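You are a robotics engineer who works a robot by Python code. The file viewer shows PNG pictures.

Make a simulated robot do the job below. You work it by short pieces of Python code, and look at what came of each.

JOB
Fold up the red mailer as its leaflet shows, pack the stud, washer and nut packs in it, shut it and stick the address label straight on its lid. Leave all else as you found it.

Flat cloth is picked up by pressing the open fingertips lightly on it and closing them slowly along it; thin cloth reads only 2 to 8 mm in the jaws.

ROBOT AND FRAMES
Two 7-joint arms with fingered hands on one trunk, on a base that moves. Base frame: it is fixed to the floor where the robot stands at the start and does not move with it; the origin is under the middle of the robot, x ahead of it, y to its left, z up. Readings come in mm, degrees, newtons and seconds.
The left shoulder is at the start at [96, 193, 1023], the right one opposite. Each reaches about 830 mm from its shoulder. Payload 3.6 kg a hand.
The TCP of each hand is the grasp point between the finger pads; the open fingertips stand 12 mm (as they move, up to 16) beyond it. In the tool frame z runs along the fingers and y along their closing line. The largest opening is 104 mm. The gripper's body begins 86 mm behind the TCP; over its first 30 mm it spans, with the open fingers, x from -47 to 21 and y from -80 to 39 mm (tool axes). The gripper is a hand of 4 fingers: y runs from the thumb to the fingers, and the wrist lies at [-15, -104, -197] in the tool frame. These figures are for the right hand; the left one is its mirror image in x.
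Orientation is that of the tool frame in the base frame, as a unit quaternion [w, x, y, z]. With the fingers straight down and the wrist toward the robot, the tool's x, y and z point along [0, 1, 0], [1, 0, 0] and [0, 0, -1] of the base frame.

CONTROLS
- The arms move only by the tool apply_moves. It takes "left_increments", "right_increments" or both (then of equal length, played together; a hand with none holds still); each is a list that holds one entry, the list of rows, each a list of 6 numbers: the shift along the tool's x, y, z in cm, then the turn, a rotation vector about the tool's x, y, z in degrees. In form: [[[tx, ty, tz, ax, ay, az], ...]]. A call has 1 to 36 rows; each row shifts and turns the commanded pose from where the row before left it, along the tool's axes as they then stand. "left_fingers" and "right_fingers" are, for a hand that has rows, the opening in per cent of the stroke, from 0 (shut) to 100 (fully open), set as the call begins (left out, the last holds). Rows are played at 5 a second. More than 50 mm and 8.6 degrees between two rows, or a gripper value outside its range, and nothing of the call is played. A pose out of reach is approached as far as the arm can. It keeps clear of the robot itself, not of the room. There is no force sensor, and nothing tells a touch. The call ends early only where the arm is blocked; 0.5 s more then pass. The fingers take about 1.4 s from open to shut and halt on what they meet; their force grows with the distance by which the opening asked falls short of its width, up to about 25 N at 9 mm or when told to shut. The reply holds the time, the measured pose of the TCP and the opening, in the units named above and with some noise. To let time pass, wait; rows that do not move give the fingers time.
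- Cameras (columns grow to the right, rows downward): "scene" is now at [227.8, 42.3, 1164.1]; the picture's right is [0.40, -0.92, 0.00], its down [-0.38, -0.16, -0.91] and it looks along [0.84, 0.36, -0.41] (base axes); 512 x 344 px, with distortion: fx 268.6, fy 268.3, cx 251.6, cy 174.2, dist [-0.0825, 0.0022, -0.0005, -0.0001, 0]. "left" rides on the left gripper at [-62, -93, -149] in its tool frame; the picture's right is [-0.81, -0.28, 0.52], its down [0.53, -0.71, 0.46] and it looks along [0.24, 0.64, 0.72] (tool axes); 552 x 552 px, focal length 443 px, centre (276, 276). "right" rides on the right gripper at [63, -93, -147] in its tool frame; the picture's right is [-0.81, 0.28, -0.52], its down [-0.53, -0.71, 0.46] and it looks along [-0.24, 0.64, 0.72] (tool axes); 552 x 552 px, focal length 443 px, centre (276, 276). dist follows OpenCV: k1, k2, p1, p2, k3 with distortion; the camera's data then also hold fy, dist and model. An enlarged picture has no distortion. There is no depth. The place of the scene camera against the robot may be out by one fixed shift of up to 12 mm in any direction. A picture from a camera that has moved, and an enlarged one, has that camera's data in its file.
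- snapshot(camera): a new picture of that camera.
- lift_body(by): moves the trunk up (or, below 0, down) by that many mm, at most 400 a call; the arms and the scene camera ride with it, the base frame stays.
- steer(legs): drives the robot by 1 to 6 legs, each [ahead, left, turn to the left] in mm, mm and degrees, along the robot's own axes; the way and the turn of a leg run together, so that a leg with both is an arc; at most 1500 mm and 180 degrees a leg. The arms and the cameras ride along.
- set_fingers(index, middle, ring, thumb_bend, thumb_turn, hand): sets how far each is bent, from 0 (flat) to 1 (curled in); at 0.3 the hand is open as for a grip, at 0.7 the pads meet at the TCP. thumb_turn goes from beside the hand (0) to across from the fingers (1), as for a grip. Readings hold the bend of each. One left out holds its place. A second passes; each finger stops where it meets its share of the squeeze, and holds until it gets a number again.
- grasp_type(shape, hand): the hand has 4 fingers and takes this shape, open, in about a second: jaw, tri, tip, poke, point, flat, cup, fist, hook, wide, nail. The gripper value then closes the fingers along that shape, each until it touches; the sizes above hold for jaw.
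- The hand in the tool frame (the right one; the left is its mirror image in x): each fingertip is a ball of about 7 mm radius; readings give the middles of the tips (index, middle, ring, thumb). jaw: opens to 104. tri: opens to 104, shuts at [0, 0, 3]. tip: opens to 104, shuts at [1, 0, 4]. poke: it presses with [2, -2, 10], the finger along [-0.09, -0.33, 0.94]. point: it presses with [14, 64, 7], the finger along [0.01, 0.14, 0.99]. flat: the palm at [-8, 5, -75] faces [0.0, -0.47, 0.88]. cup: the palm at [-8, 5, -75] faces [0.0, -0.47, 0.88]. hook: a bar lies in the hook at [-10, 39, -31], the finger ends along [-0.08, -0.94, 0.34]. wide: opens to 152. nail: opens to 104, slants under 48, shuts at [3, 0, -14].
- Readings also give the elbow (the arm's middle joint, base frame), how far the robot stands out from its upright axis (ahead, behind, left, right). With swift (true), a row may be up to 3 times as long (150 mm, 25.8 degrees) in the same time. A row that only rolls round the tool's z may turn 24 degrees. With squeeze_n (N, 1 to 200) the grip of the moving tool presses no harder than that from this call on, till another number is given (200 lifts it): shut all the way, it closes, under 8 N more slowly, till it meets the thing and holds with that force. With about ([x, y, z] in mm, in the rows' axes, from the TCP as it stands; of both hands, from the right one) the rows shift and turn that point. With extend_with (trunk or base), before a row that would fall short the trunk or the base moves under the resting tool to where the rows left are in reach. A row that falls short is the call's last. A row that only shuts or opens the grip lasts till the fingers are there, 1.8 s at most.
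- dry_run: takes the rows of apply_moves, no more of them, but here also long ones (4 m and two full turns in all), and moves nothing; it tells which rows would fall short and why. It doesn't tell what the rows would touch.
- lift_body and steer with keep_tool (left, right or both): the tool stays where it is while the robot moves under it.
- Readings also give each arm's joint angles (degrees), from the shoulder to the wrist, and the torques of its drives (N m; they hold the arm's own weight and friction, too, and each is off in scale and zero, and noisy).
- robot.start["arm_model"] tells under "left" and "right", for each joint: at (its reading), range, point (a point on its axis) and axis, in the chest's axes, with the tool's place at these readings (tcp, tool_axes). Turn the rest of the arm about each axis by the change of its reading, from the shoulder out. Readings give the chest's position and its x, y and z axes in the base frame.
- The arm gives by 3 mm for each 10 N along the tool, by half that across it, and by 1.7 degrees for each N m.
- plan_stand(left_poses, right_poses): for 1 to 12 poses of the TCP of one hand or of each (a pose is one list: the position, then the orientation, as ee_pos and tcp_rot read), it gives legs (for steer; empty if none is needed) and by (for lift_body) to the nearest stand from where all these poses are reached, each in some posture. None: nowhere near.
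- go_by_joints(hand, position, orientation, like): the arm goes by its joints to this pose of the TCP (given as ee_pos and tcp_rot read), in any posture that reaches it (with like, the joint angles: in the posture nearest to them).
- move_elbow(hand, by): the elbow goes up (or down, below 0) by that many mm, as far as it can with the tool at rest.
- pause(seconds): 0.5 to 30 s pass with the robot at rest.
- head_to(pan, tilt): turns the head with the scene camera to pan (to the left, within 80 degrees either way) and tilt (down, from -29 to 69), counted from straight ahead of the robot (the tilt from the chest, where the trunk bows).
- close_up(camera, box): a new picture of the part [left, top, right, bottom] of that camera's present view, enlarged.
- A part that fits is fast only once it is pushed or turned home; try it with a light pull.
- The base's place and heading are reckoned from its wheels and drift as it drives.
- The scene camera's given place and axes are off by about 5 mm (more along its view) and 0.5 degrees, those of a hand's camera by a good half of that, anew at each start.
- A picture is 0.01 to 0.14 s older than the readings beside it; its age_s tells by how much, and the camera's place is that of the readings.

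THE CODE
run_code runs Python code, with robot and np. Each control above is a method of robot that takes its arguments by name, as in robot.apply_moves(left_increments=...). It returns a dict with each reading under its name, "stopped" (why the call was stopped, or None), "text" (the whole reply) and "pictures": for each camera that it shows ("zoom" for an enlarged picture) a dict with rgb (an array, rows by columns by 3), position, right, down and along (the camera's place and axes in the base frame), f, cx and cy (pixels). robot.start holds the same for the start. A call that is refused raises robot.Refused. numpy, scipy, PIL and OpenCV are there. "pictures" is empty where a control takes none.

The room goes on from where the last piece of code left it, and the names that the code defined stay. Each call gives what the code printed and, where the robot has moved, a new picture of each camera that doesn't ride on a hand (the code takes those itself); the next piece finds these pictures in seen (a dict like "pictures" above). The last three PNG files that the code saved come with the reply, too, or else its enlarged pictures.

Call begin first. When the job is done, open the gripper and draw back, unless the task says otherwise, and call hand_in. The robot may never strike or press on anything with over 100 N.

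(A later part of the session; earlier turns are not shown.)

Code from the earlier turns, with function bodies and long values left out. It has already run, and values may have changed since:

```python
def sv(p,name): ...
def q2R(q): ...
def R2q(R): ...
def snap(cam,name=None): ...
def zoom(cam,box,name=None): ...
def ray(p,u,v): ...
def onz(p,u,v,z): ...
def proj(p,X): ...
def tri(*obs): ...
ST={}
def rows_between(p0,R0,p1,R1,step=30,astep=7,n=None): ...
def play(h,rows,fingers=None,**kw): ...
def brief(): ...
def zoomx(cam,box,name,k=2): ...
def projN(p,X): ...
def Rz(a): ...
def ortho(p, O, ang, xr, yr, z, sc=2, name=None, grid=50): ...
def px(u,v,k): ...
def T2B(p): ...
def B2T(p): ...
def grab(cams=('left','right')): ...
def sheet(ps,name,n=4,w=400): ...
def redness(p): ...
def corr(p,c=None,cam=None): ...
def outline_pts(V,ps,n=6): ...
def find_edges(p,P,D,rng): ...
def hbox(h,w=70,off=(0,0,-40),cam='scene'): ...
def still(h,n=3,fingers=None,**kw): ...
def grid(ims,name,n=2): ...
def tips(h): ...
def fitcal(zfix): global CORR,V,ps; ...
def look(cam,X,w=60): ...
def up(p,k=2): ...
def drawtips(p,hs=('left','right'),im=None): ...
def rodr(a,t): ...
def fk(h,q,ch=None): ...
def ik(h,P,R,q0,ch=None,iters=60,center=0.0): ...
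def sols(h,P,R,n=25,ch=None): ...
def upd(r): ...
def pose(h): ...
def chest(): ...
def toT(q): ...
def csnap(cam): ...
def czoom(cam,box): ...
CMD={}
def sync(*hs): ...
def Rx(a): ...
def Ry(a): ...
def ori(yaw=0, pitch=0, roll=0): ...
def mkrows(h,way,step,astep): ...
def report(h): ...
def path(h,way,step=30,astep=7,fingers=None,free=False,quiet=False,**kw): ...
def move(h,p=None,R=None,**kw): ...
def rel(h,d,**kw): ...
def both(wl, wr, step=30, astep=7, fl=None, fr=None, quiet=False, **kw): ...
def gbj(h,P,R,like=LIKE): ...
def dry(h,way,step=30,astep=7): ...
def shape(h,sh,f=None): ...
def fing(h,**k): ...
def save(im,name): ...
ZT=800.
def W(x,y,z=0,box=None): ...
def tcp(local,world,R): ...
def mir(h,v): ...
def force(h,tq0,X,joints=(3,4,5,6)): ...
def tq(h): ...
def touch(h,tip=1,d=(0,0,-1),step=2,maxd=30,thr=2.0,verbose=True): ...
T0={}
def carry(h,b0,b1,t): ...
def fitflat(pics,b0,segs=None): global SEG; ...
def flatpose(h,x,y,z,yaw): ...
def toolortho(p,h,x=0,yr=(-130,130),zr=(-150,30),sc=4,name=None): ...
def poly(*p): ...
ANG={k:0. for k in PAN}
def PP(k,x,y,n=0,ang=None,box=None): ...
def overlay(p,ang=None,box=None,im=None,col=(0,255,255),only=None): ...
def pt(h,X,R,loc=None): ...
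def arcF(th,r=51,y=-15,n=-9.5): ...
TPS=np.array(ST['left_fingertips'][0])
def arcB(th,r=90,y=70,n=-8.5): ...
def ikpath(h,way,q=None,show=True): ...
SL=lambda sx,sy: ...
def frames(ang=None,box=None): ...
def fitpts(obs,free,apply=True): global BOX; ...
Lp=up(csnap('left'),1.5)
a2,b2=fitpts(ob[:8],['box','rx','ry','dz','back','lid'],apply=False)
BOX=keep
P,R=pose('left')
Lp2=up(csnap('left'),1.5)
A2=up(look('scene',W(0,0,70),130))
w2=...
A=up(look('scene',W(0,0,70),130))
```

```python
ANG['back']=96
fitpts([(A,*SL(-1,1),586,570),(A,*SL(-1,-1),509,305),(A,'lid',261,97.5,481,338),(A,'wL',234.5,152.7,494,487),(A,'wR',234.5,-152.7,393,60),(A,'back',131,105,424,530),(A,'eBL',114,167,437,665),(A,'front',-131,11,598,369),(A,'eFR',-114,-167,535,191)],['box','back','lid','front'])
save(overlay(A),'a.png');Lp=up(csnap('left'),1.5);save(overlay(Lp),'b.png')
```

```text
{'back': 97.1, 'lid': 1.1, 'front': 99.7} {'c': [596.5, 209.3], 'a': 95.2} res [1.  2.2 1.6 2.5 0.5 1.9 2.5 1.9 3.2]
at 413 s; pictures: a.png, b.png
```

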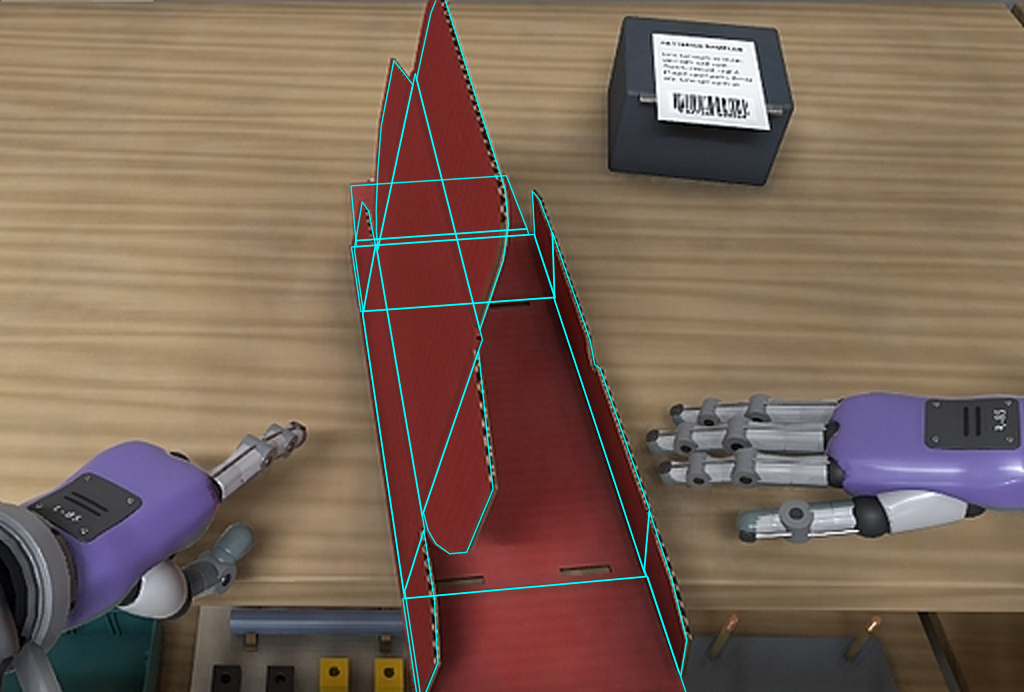

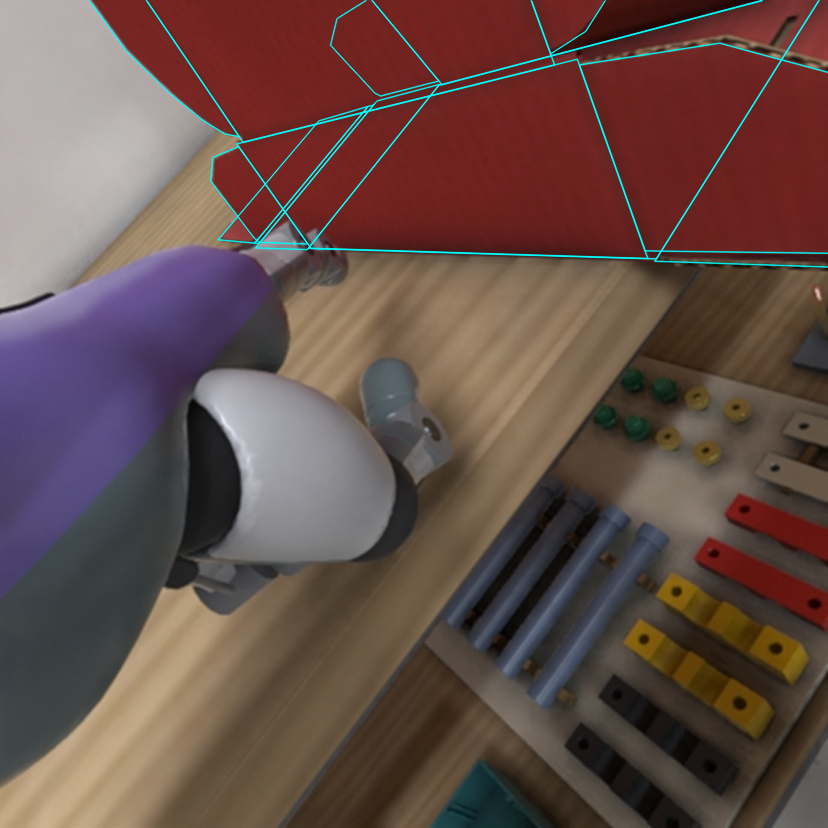

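```python
move('left',[500,430,880],ori(-30,5),free=True)
shape('left','jaw',50)
move('right',[540,20,930],ori(80,0),free=True)
shape('right','jaw',25)
Rr=ori(BOX['a'])
way=[(W(-110,10,110),Rr),(W(-8,10,110),Rr),(W(-5,10,58),Rr)]
dry('right',way);path('right',way,step=15,free=True)
still('right',6,100);print(tips('right'))
A=up(look('scene',W(0,0,70),130));save(overlay(A),'a.png')
still('right',5,25)
B=up(look('scene',W(0,0,70),130));save(overlay(B),'b.png')
```

```text
left at [498.8 428.8 880.6] err [-1.2 -1.2  0.6] ang 0.2 q [ 69  60 -62 127  40 -56  38] w 50.4
right at [539.9  20.6 930.4] err [-0.1  0.6  0.4] ang 0.2 q [101  65 -83  88 118 -66 -66] w 95.7
every row is in reach
right fingertips at the last pose, as now bent (base frame): [[506.0, 360.0, 855.0], [521.0, 366.0, 856.0], [536.0, 372.0, 859.0], [524.0, 325.0, 856.0]]
right at [586.  204.9 858.6] err [-1.   1.5  0.6] ang 0.5 q [ 99  34 -87  72 113 -62 -68] w 25.7
[[574.6 258.  854.2]
 [590.7 266.5 854.2]
 [608.5 265.7 857.9]
 [591.  144.8 857.4]]
at 430 s; pictures: scene, a.png, b.png
```

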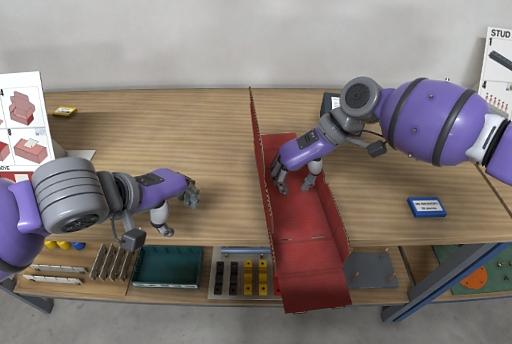

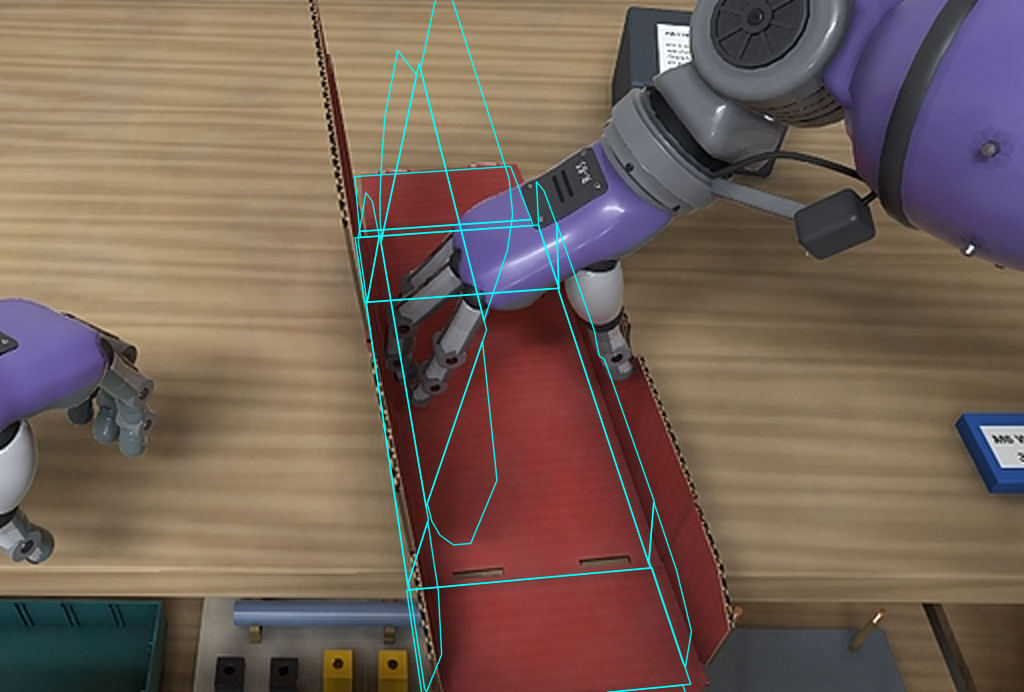

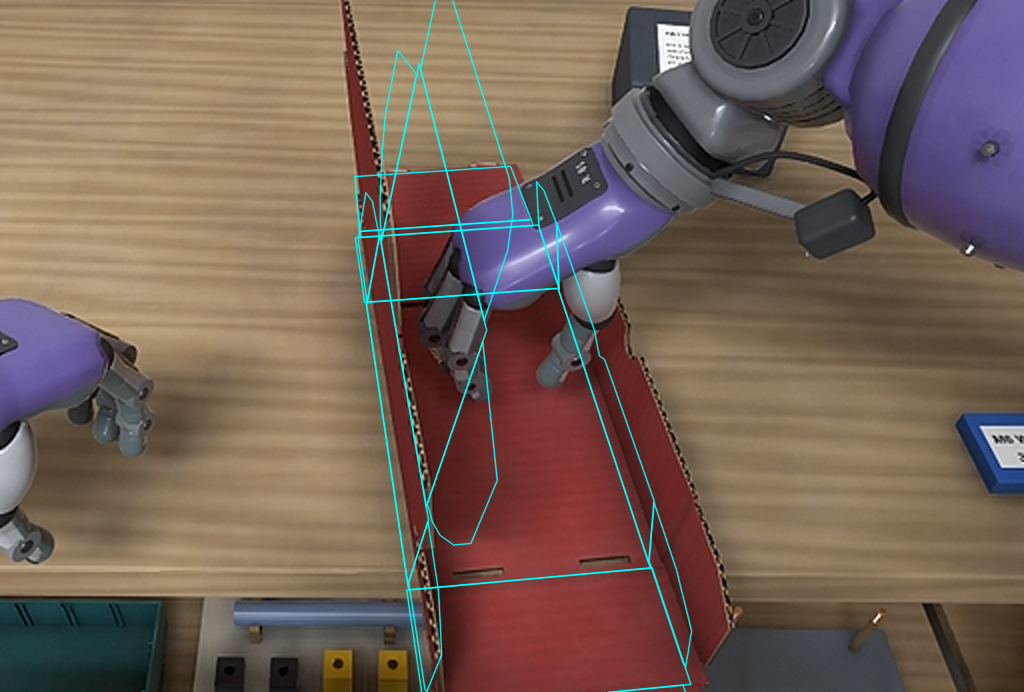

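```python
path('right',[(W(-12,10,115),None),(W(-150,10,125),ori(70))],step=20,free=True)
ANG.update(front=87,back=86,lid=0)
BOX['c']=BOX['c']+[0,-4]
A=up(look('scene',W(0,0,90),140));save(overlay(A),'a.png')
Rp=up(csnap('right'),1.5);save(overlay(Rp),'b.png')
```

```text
right at [601.6  56.3 924.6] err [ 1.6 -2.7 -0.4] ang 0.6 q [104  55 -85  79 115 -60 -56] w 25.3
at 433 s; pictures: scene, a.png, b.png
```

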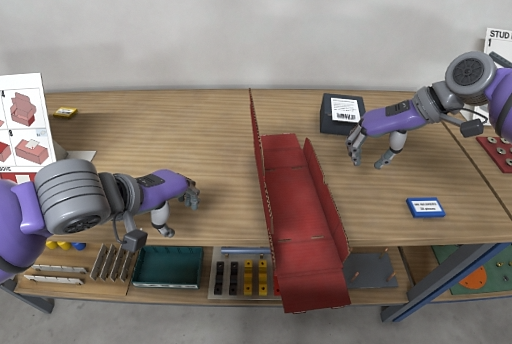

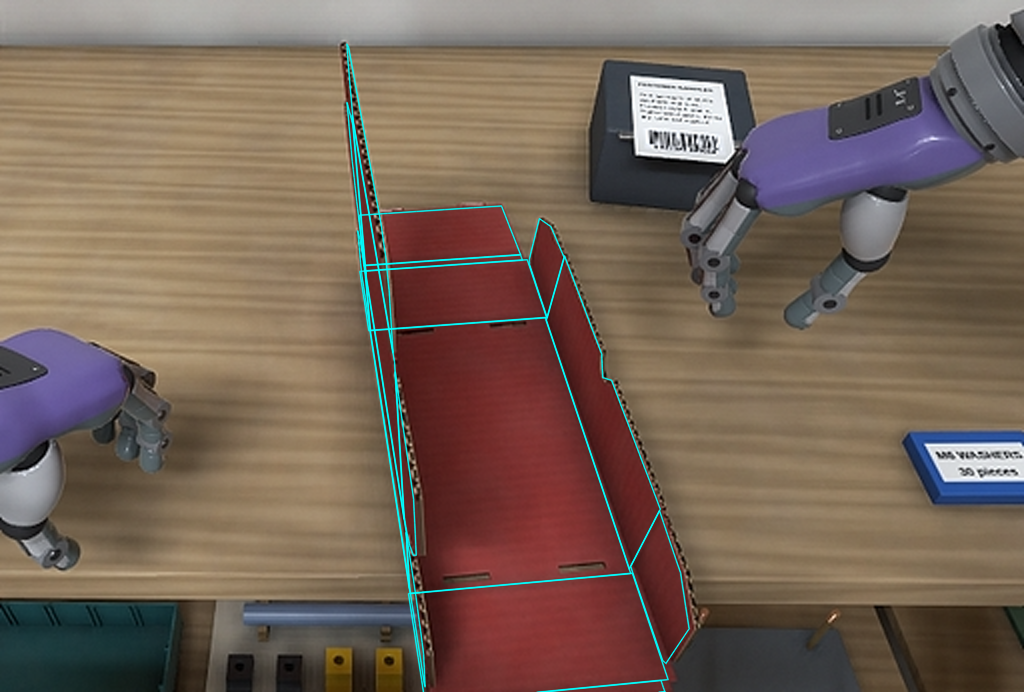

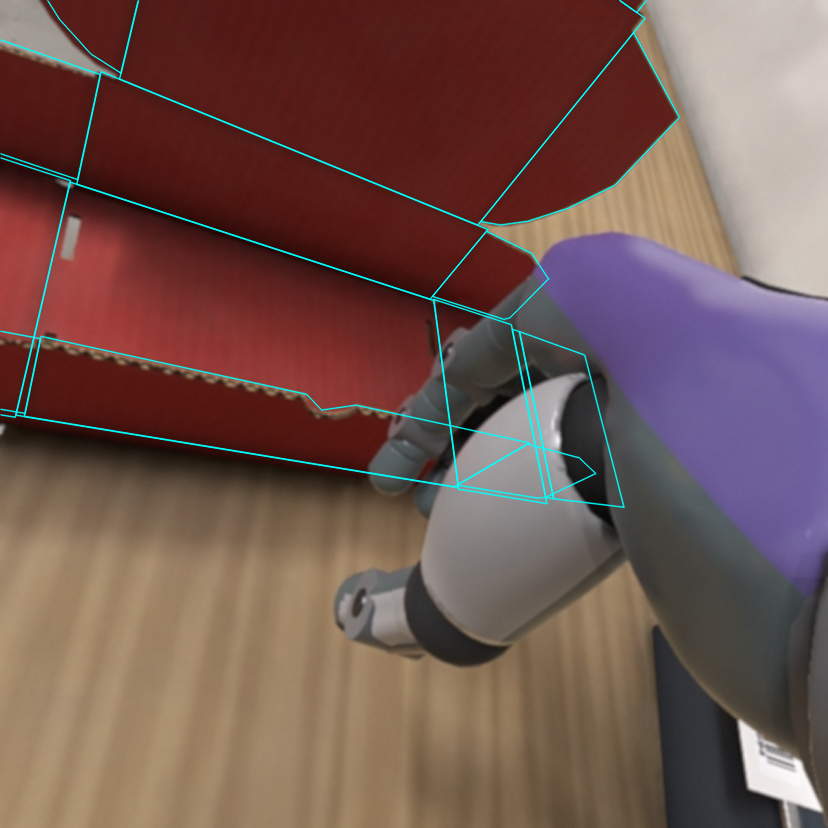

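```python
fitpts([(A,*SL(-1,1),583,567),(A,*SL(1,1),467,577),(A,*SL(-1,-1),508,324),(A,'front',-131,11,615,382),(A,'front',-131,-11,604,353)],['box','front'])
move('left',[470,540,940],ori(-40,0),free=True)
shape('right','tri',40)
G=PP('front',-66.5-40,-38);Rr=ori(BOX['a'])
path('right',[(G+[0,0,70],Rr),(G,Rr)],free=True,step=20)
still('right',3,0,squeeze_n=14)
B4=dict(c=np.array([585.,230.]),a=25.)
way=[carry('right',BOX,B4,t) for t in np.linspace(0,1,9)[1:]]
dry('right',way)
path('right',way,step=8,astep=2.5)
BOX=dict(B4)
A=up(look('scene',W(0,40,50),150));save(overlay(A),'a.png')
```

```text
{'front': 88.0} {'c': [596.8, 202.0], 'a': 95.5} res [0.9 1.3 2.  3.1 0.4]
left at [468.1 539.5 942.5] err [-1.9 -0.5  2.5] ang 0.4 q [ 74  82 -57 126  78 -49   4] w 52.0
right at [641.5 138.1 840.7] err [ 0.4  0.  -0.5] ang 0.3 q [ 98  25 -84  40 119 -75 -90] w 41.5
every row is in reach
right fingertips at the last pose, as now bent (base frame): [[478.0, 305.0, 837.0], [487.0, 293.0, 838.0], [491.0, 273.0, 904.0], [473.0, 290.0, 838.0]]
right at [539.7 165.3 841.4] err [ 0.1 -1.4  0.4] ang 0.2 q [ 96  52 -96 114  40 -50  54] w 0.2
at 449 s; pictures: scene, a.png
```

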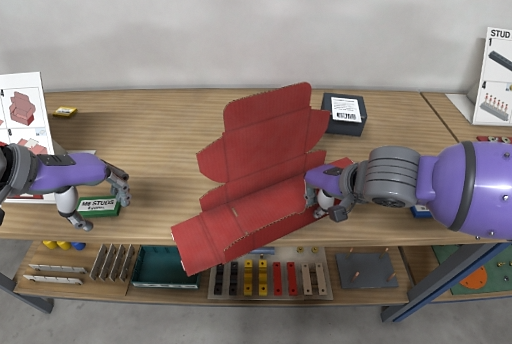

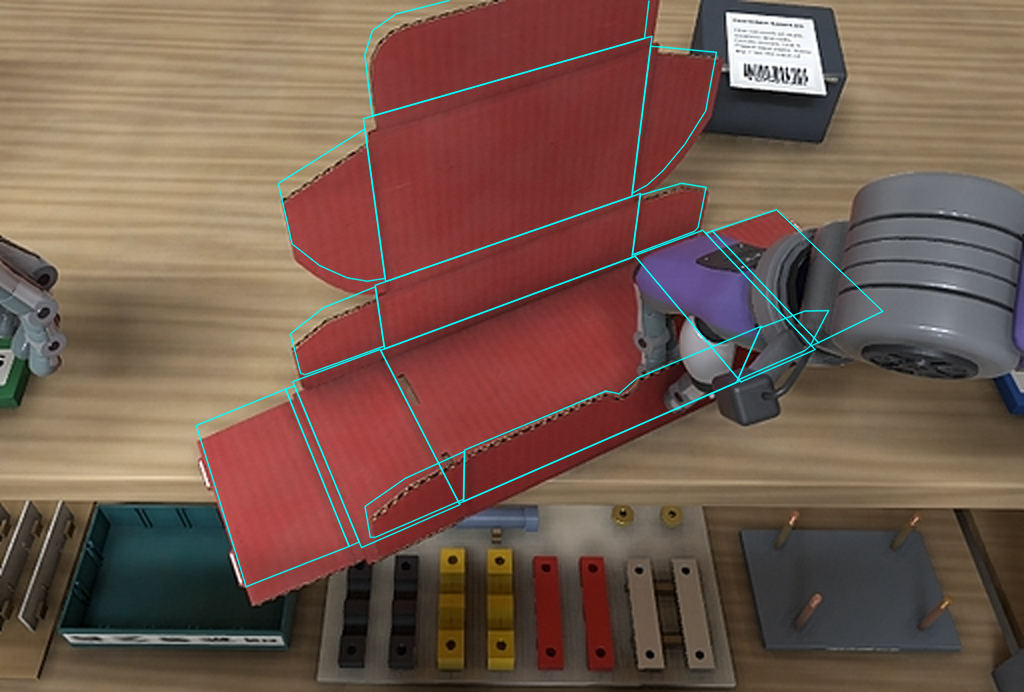

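```python
fitpts([(A,*SL(1,1),408,390),(A,'iL',-61,243,252,603),(A,'iL',61,243,199,441),(A,'back',131,105,380,292),(A,'lid',261,97.5,368,131),(A,'lid',261,-97.5,657,44),(A,'front',-131,105,465,452),(A,'front',-131,11,606,393),(A,'eFL',-114,167,373,515)],['box','back','lid','front','eFL'])
shape('left','point');still('left',2);print(ST['left_fingertips'])
def earF(s,psi,r=42,z=49,n=-8.5):
    sg=1 if s=='L' else -1
    return PP('eF'+s,-66.5-(z-1.25),sg*(105+r),n,ang={'eF'+s:psi})
def earB(s,psi,r=42,z=49,n=-8.5):
    sg=1 if s=='L' else -1
    return PP('eB'+s,66.5+(z-1.25),sg*(105+r),n,ang={'eB'+s:psi})
def toB(X): return Rz(BOX['a']).T@(np.array(X)-np.r_[BOX['c'],ZT])
print([toB(earF('L',p)) for p in(-25,0,45,90,135)])
Rl=ori(BOX['a']-75,5)
w0=[pt('left',earF('L',-28)+[0,0,70],Rl),pt('left',earF('L',-28),Rl)]
w1=[pt('left',earF('L',p),Rl) for p in range(-10,136,12)]
dry('left',w0+w1)
path('left',w0,step=20,free=True)
save(overlay(up(csnap('left'),1.5)),'b.png')
```

```text
{'back': 84.3, 'lid': 3.5, 'front': 95.0, 'eFL': -2.3} {'c': [577.4, 226.7], 'a': 25.8} res [1.8 0.8 1.8 3.1 0.7 1.  1.6 1.9 2.8]
[[-14.5, 62.2, 0.1], [9.8, -7.5, -57.0], [24.8, -10.3, -61.6], [-18.4, 30.6, -27.2]]
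[array([-87.7, 139.5,  51. ]), array([-70.8, 147. ,  49.6]), array([-38.7, 140.7,  46.7]), array([-20.5, 113.5,  45.1]), array([-26.8,  81.3,  45.7])]
every row is in reach
left fingertips at the last pose, as now bent (base frame): [[428.0, 410.0, 847.0], [381.0, 472.0, 897.0], [386.0, 486.0, 902.0], [398.0, 426.0, 871.0]]
left at [405.4 369.  847.7] err [-0.3  0.1  1.1] ang 0.2 q [ 61  58 -67 136  34 -52  29] w 96.0
at 454 s; pictures: scene, b.png
```

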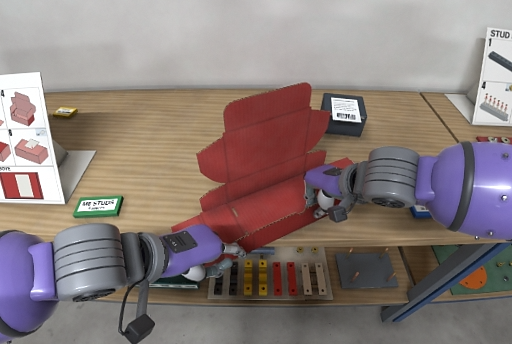

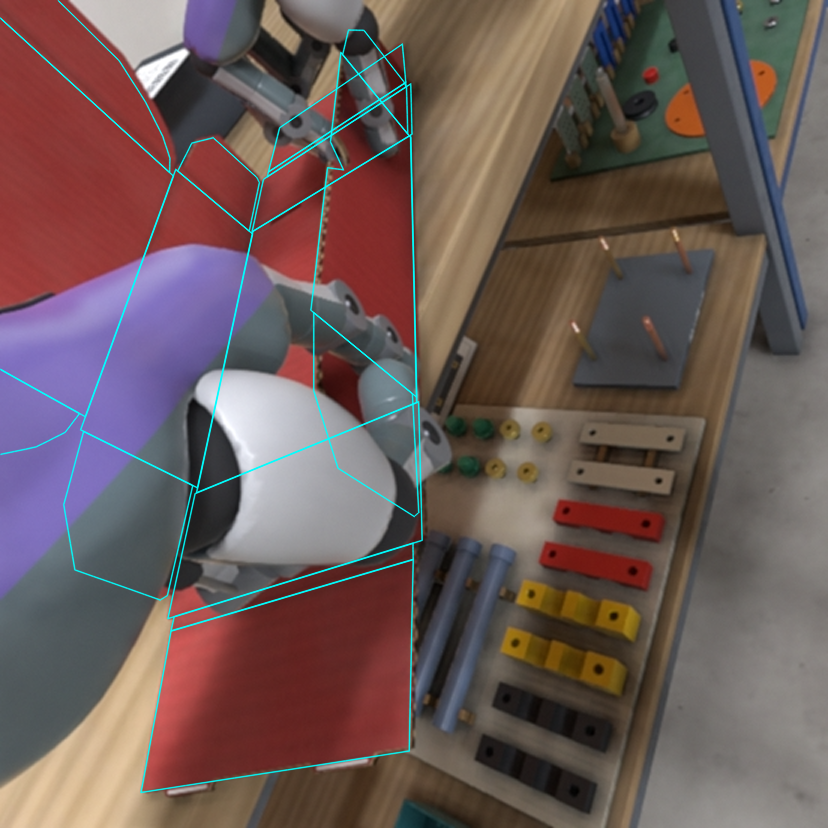

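```python
Rh=ori(BOX['a']-88,0)
path('left',[pt('left',earF('L',-28)+[0,0,45],Rl),pt('left',W(-22,75,95),Rh),pt('left',W(-22,75,16),Rh)],step=20,free=True)
T0['left']=touch('left',tip=0,thr=4,verbose=False);print(tips('left')[0])
rel('right',Rz(BOX['a'])@[-4.5,0,0],step=2)
A=up(look('scene',W(-30,40,30),80));save(overlay(A,dict(front=88)),'a.png')
save(overlay(up(csnap('left'),1.5),dict(front=88)),'b.png')
```

```text
left at [509.  347.2 817.6] err [1.6 0.  0.7] ang 0.2 q [ 75  43 -72 106  63 -50  -5] w 96.0
[523.3 285.7 807.3]
right at [535.  164.5 841.7] err [-0.5 -0.3  0.7] ang 0.2 q [ 96  53 -96 114  39 -50  54] w 0.2
at 462 s; pictures: scene, a.png, b.png
```

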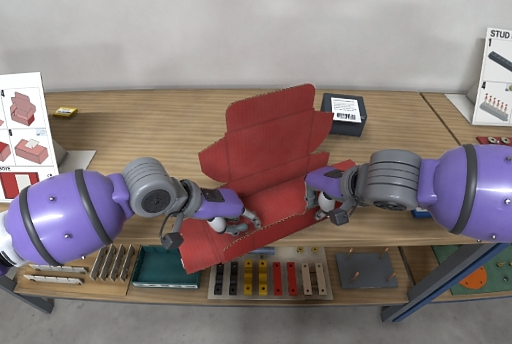

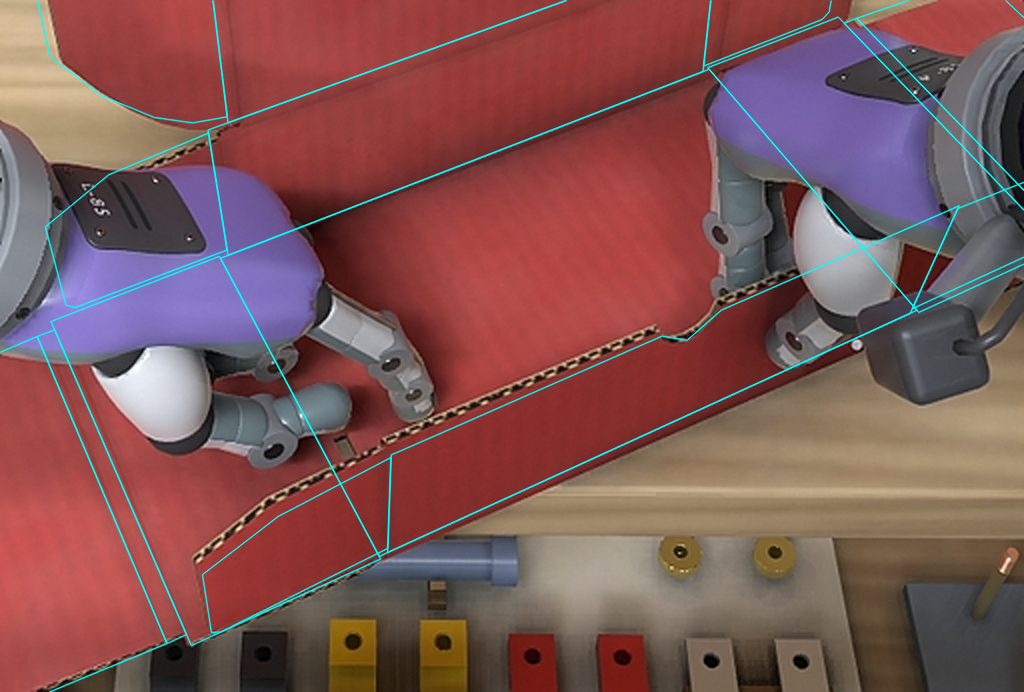

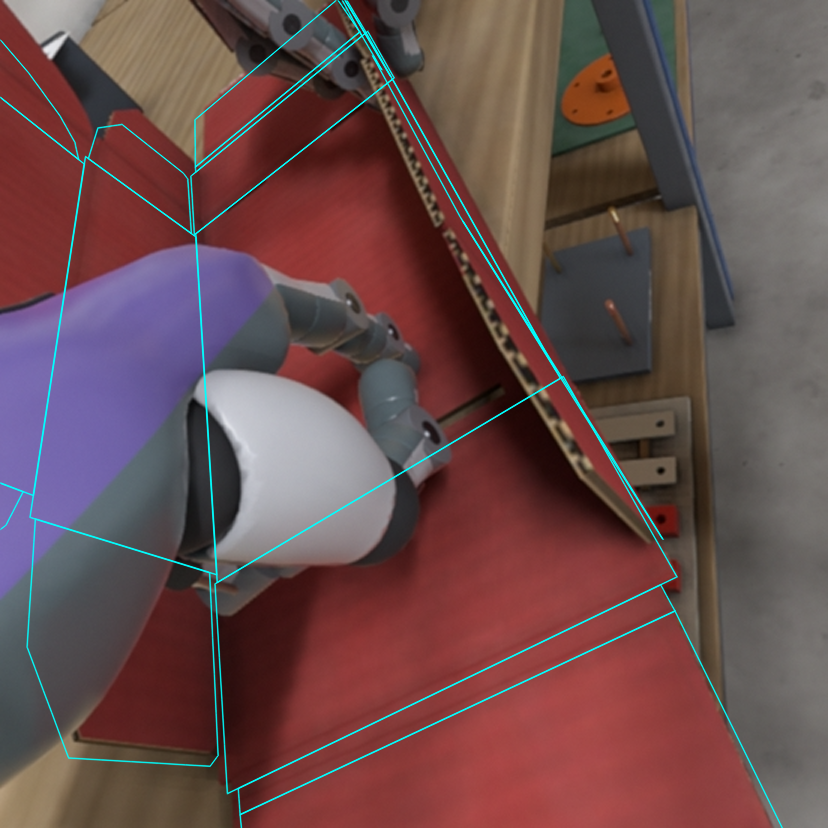

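```python
rel('left',[0,0,-3],quiet=True)
rel('right',Rz(BOX['a'])@[-4,0,0],step=2)
path('left',[(CMD['left'][0]+[0,0,15],None),pt('left',W(-22,75,100),Rh),pt('left',earF('L',-28)+[0,0,50],Rl)],step=20,free=True)
A=up(look('scene',W(0,30,40),100));save(overlay(A,dict(front=88)),'a.png')
```

```text
right at [531.7 162.5 840.7] err [-0.2 -0.5 -0.3] ang 0.3 q [ 95  53 -96 115  38 -50  55] w 0.2
left at [404.2 369.8 896.5] err [-1.6  0.8 -0.1] ang 0.3 q [ 68  60 -65 141  42 -58  30] w 0.0
at 467 s; pictures: scene, a.png
```

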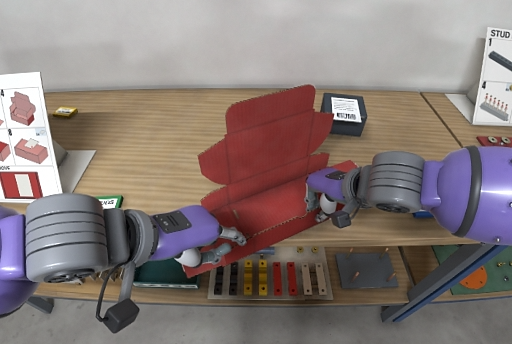

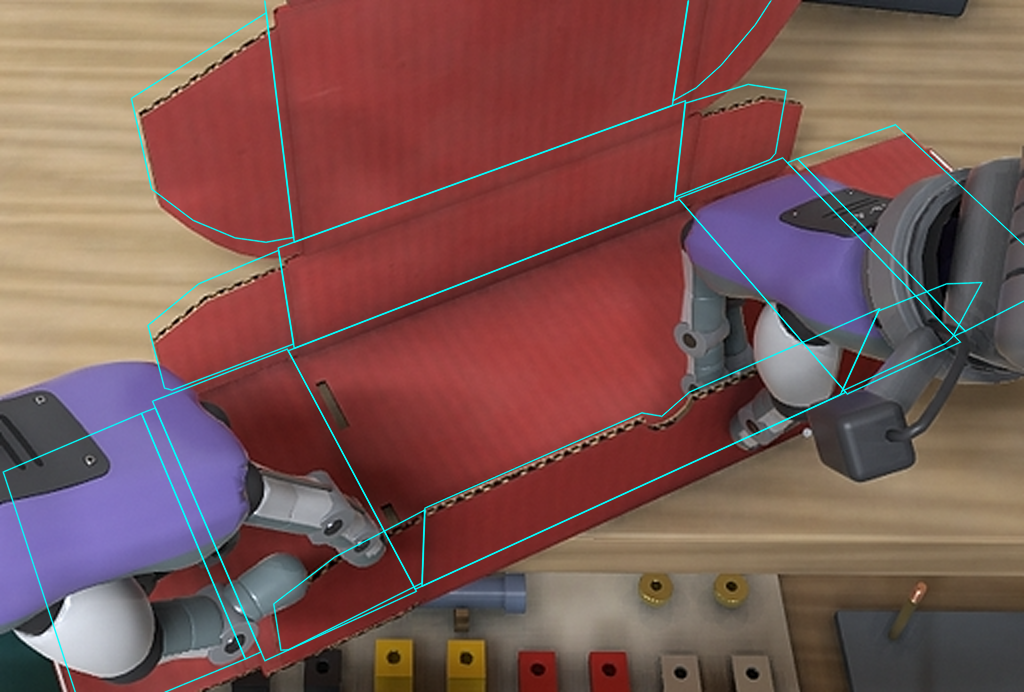

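```python
fitpts([(A,*SL(1,1),333,405),(A,'back',131,105,285,262),(A,'eBR',114,-167,801,104),(A,'eBL',114,167,153,340),(A,'front',-131,11,643,421),(A,'front',-131,-11,693,398),(A,'front',-131,105,421,514),(A,'iR',61,-243,909,136),(A,'wL',234.5,152.7,139,114)],['box','back','lid','front'])
save(overlay(up(csnap('left'),1.5)),'b.png')
```

```text
{'back': 87.5, 'lid': 0.7, 'front': 91.6} {'c': [570.4, 224.2], 'a': 25.1} res [1.5 1.4 0.3 1.9 0.9 3.  2.1 1.3 0.6]
at 467 s; pictures: b.png
```

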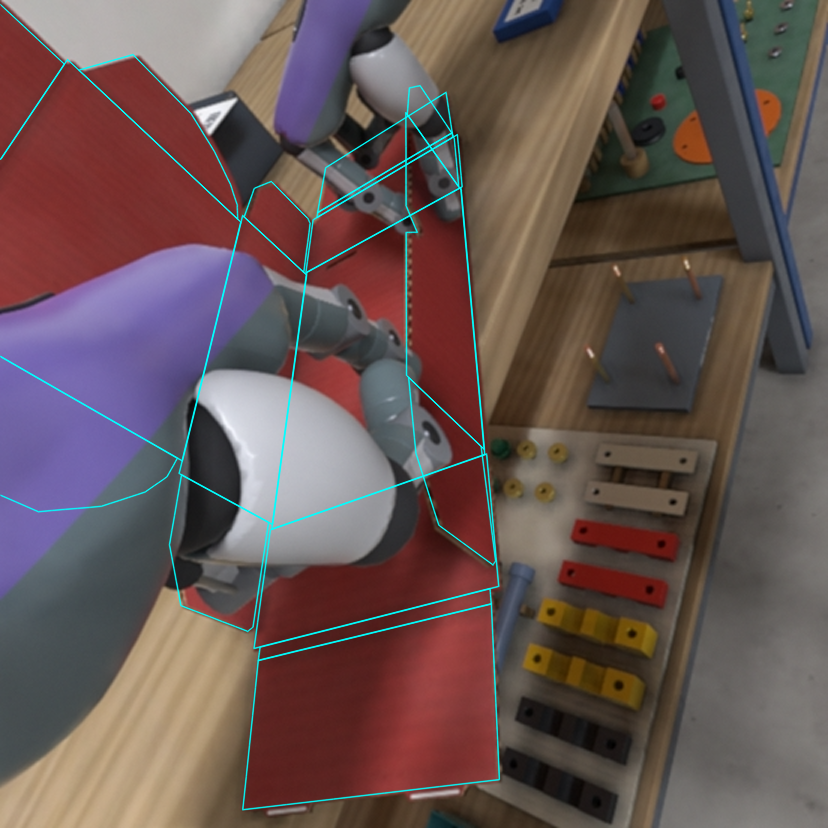

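```python
still('right',2,0,squeeze_n=25)
ANG['front']=90.5;ANG['eFL']=0
Rl=ori(BOX['a']-75,5)
path('left',[pt('left',earF('L',-28),Rl)],step=15,free=True)
path('left',[pt('left',earF('L',p),Rl) for p in range(-10,99,12)],step=6)
print(toB(tips('left')[0]),toB(earF('L',98)))
A=up(look('scene',W(-10,60,40),90));save(overlay(A,dict(eFL=98)),'a.png')
```

```text
left at [395.5 368.4 843.4] err [-1.4  1.5 -1.2] ang 0.3 q [ 60  59 -68 137  33 -52  29] w 0.0
left at [473.7 367.5 842.9] err [ 0.4 -1.5 -1.1] ang 0.2 q [ 70  53 -69 122  46 -49  19] w 96.3
[-24.1 107.5  48.1] [-23.3 107.6  48.6]
at 473 s; pictures: scene, a.png
```

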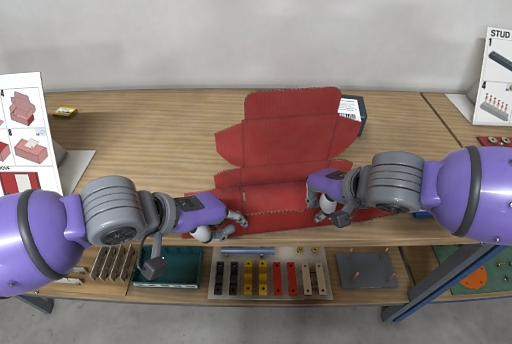

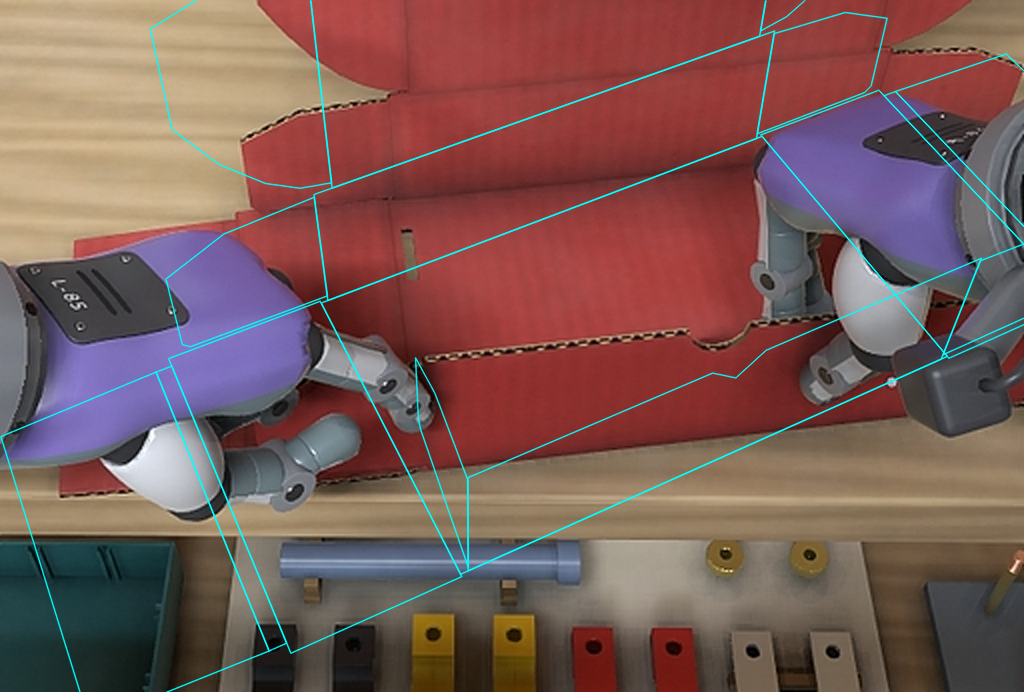

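```python
print(ST['right_fingertips'])
rel('left',[-50,15,0],step=8);rel('left',[0,60,60],free=True)
print(ST['right_fingertips'])
A=up(look('scene',[590,260,840],120));save(overlay(A),'a.png')
```

```text
[[10.4, 3.3, 5.1], [-7.0, -1.1, 3.4], [-24.4, -3.9, -65.4], [3.4, -10.0, 2.7]]
left at [423.7 381.8 843.3] err [ 0.4 -2.2 -0.7] ang 0.2 q [ 64  60 -68 132  39 -48  24] w 0.0
left at [425.  443.8 903.3] err [ 1.7 -0.1 -0.7] ang 0.1 q [ 70  75 -64 137  59 -44  14] w 0.0
[[8.3, 2.2, 4.3], [-9.7, 1.8, 3.7], [-24.4, -3.9, -65.4], [0.4, -10.6, 3.6]]
at 476 s; pictures: scene, a.png
```

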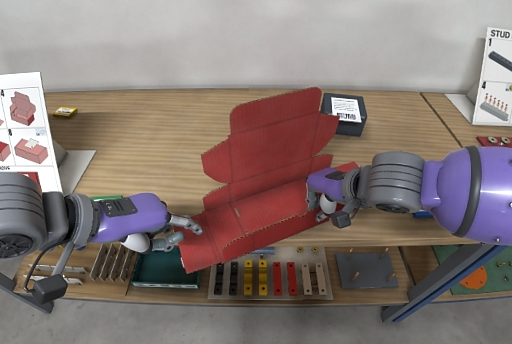

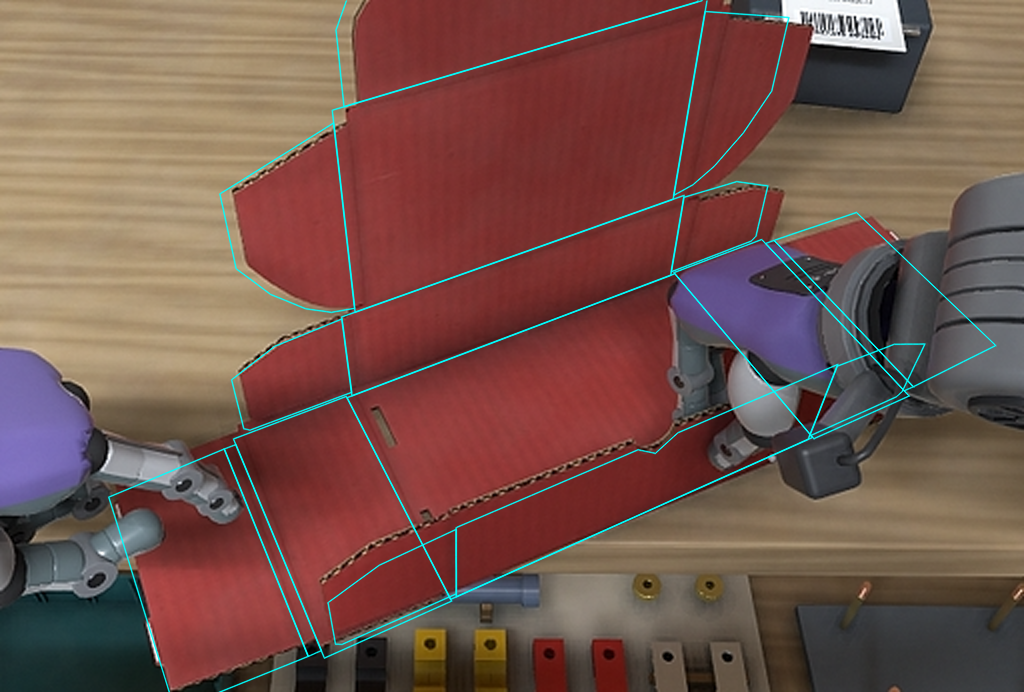

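```python
rel('right',[28,0,0],step=6)
still('right',3,40);rel('right',[0,0,75],step=15,free=True)
BOX=dict(c=BOX['c']+[30,-3],a=23.3)
move('right',W(-30,-60,125),ori(BOX['a']+60),free=True)
shape('right','jaw',100);still('right',2,100,squeeze_n=200)
A=up(look('scene',W(0,50,40),110));save(overlay(A),'a.png')
```

```text
right at [559.9 163.9 842.4] err [-0.   0.9  1.4] ang 0.3 q [ 97  51 -95 109  43 -48  50] w 0.2
right at [558.7 163.9 917. ] err [-1.2  0.9  1. ] ang 0.3 q [105  53 -92 115  53 -55  47] w 40.9
right at [596.9 154.8 925.6] err [0.3 0.6 0.6] ang 0.1 q [104  44 -84  79 112 -62 -56] w 40.9
at 485 s; pictures: scene, a.png
```

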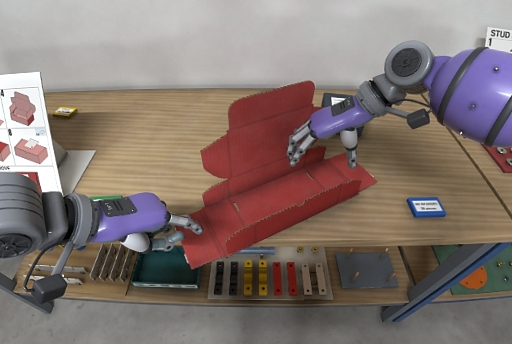

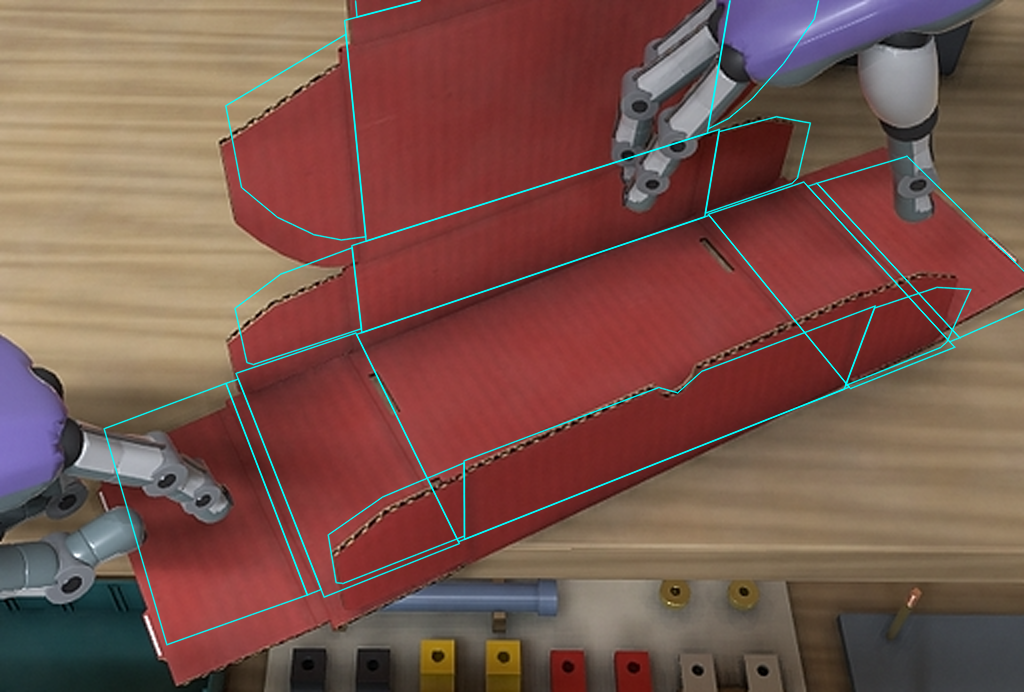

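```python
fitpts([(A,*SL(1,1),385,393),(A,*SL(1,-1),717,254),(A,'iL',-61,243,177,683),(A,'iR',61,-243,884,148),(A,'back',131,105,347,268),(A,'eBL',114,167,228,340),(A,'front',-131,11,651,388),(A,'front',-131,-11,698,364),(A,'front',-131,105,462,470),(A,'eFL',-114,167,334,553),(A,'eFR',-114,-167,954,278),(A,'wL',234.5,152.7,220,143)],['box','back','lid','front','eFL','eFR'])
Rr=ori(BOX['a']+68,0)
way=[(W(-8,-35,110),Rr),(W(-8,-35,22),Rr)]
dry('right',way);path('right',way,step=15,free=True)
print([toB(t) for t in tips('right')])
def press(h,F=10,step=1.5,maxd=25,X=None):
    rel(h,[0,0,-.5],quiet=True);t0=tq(h);s_=0
    while s_<maxd:
        rel(h,[0,0,-step],quiet=True);s_+=step
        f=force(h,t0,pose(h)[0] if X is None else tips(h)[X])
        if f[2]>F:break
    print('press',h,s_,f,tips(h)[:,2]);return t0
T0['right']=press('right',12)
A=up(look('scene',W(0,20,40),110));save(overlay(A),'a.png')
```

```text
{'back': 91.0, 'lid': -0.4, 'front': 96.3, 'eFL': 0.1, 'eFR': -1.3} {'c': [594.9, 224.0], 'a': 26.7} res [0.7 2.5 1.1 1.1 2.9 1.6 4.  4.1 3.4 0.6 2.  0.8]
every row is in reach
right fingertips at the last pose, as now bent (base frame): [[513.0, 386.0, 820.0], [528.0, 393.0, 818.0], [544.0, 399.0, 822.0], [557.0, 277.0, 820.0]]
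right at [603.9 188.9 822.5] err [ 0.4 -0.3  0.5] ang 0.3 q [ 95  30 -86  60 115 -63 -78] w 95.8
[array([ 8.2, 21.1, 20.1]), array([24.2, 15.4, 18.2]), array([40.5,  9.7, 22.9]), array([-30.3, -91. ,  20.6])]
press right 15.0 [-2.7 -0.3 12.9] [811.9 811.  815.  810.1]
at 494 s; pictures: scene, a.png
```

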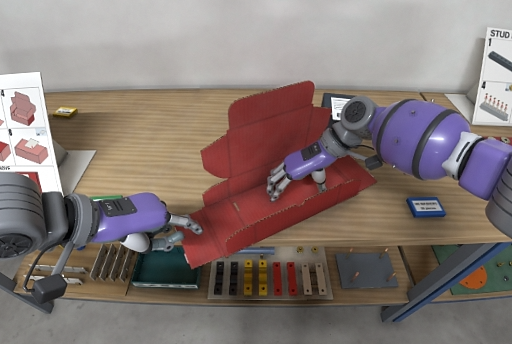

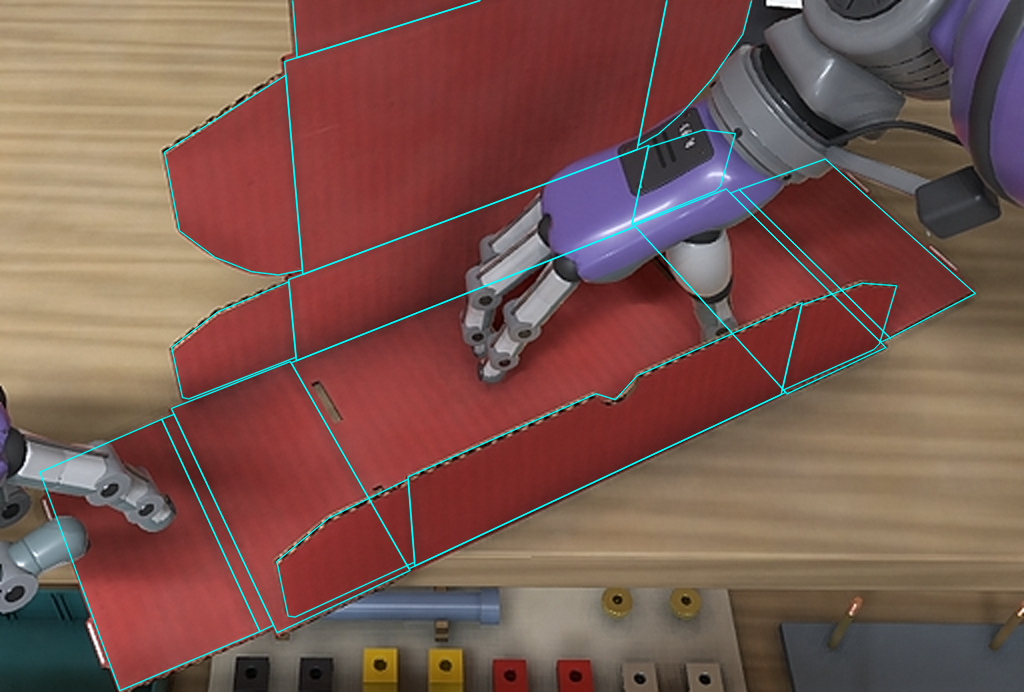

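```python
P,R=CMD['right'];th_=P+R@[0,-59,2];R2=ori(BOX['a']+68,-1.2);move('right',tcp([0,-59,2],th_,R2),R2);print(tips('right')[:,2],force('right',T0['right'],pose('right')[0]))
def inF(th,r=50,y=80,n=8.5): return PP('front',-66.5-r,y,n,ang=dict(front=th))
Rl=ori(BOX['a']-85,0)
path('left',[pt('left',inF(110)+[0,0,55],Rl),pt('left',inF(110),Rl)],step=20,free=True)
path('left',[pt('left',inF(t),Rl) for t in range(100,61,-9)],step=5)
A0=up(look('scene',W(-40,60,40),70))
path('left',[pt('left',inF(t),Rl) for t in range(75,112,12)]+[pt('left',inF(110)+[0,0,55],Rl),pt('left',W(-90,190,110),Rl)],step=10)
A=up(look('scene',W(-40,60,40),70));save(overlay(A0,dict(front=64)),'a.png');save(overlay(A,dict(front=88)),'b.png')
```

```text
right at [604.4 189.1 813.1] err [ 0.7 -0.   7.6] ang 1.9 q [ 94  30 -85  59 115 -63 -79] w 93.8
[811.5 810.6 814.7 812.4] [-3.8 -1.  17.2]
left at [500.4 336.8 845.2] err [ 0.2 -1.2 -1. ] ang 0.4 q [ 78  44 -72 111  58 -54   6] w 0.0
left at [465.1 320.8 850.6] err [ 0.1  0.4 -0.2] ang 0.3 q [ 76  44 -72 119  52 -58  14] w 0.0
left at [408.4 416.2 909.8] err [ 1.1  1.8 -1.1] ang 0.2 q [ 76  68 -66 137  65 -54  10] w 95.7
at 508 s; pictures: scene, a.png, b.png
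```

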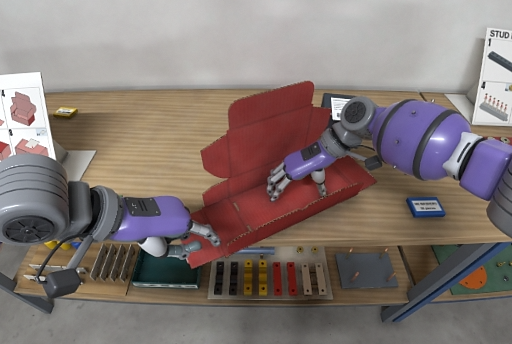

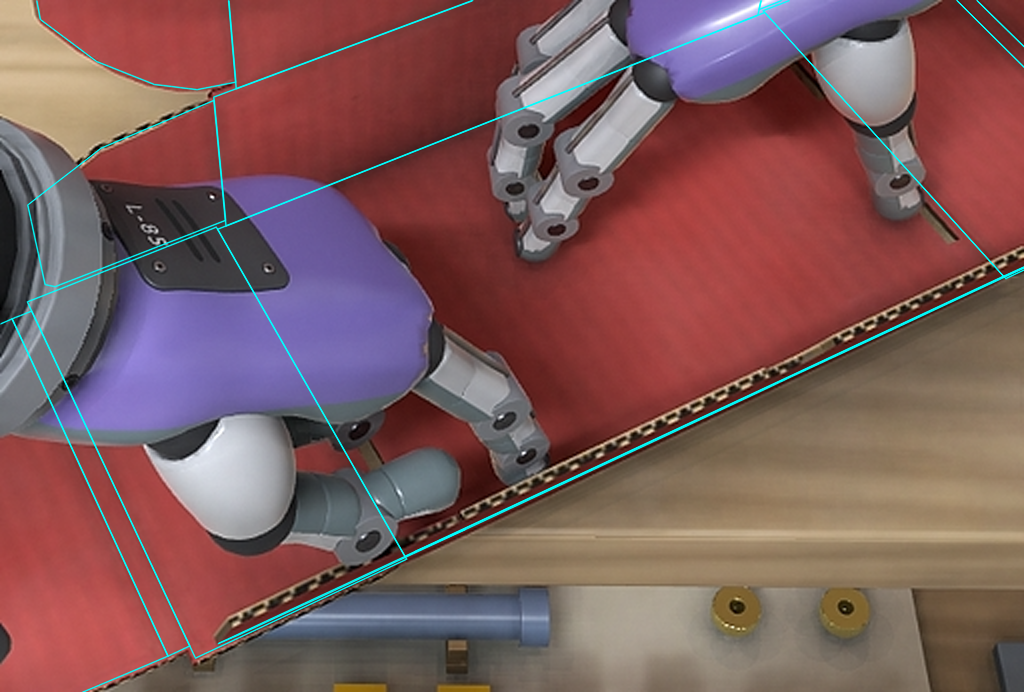

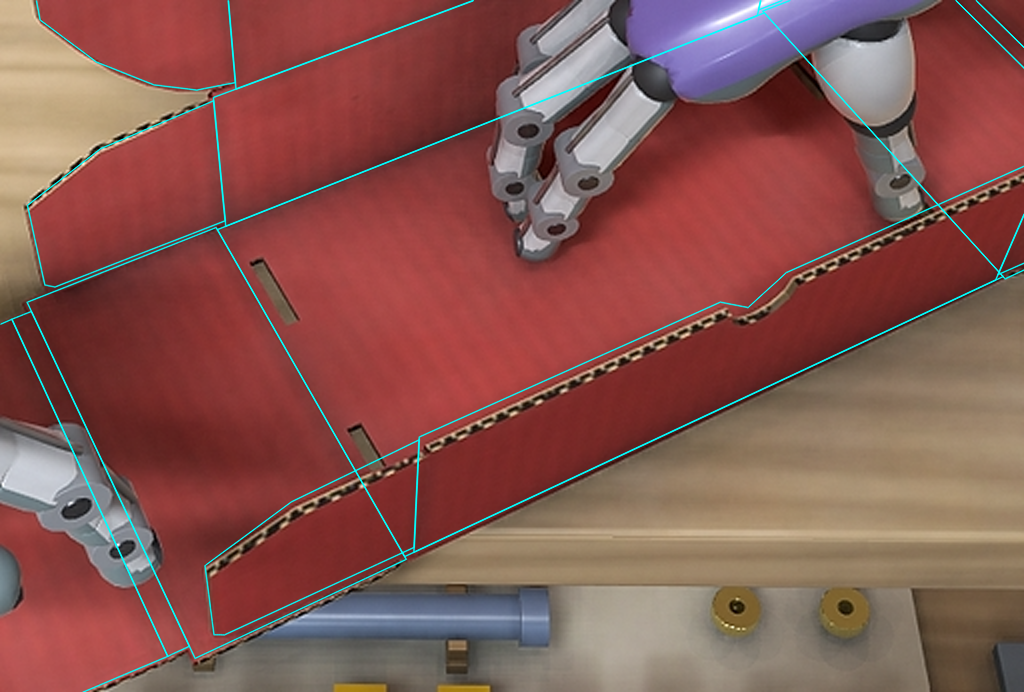

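```python
ANG['front']=88
Rl=ori(BOX['a']-75,5)
path('left',[pt('left',earF('L',-30)+[0,0,50],Rl),pt('left',earF('L',-30),Rl)],step=15,free=True)
path('left',[pt('left',earF('L',p),Rl) for p in range(-10,99,12)],step=6)
A=up(look('scene',W(-10,70,40),80));save(overlay(A,dict(eFL=98)),'a.png')
```

```text
left at [415.5 358.6 842.2] err [ 0.4 -0.9 -1.1] ang 0.2 q [ 64  56 -71 134  33 -52  31] w 95.7
left at [489.5 366.7 844.8] err [-2.3  1.7 -1. ] ang 1.0 q [ 73  52 -71 119  47 -47  20] w 95.7
at 515 s; pictures: scene, a.png
```

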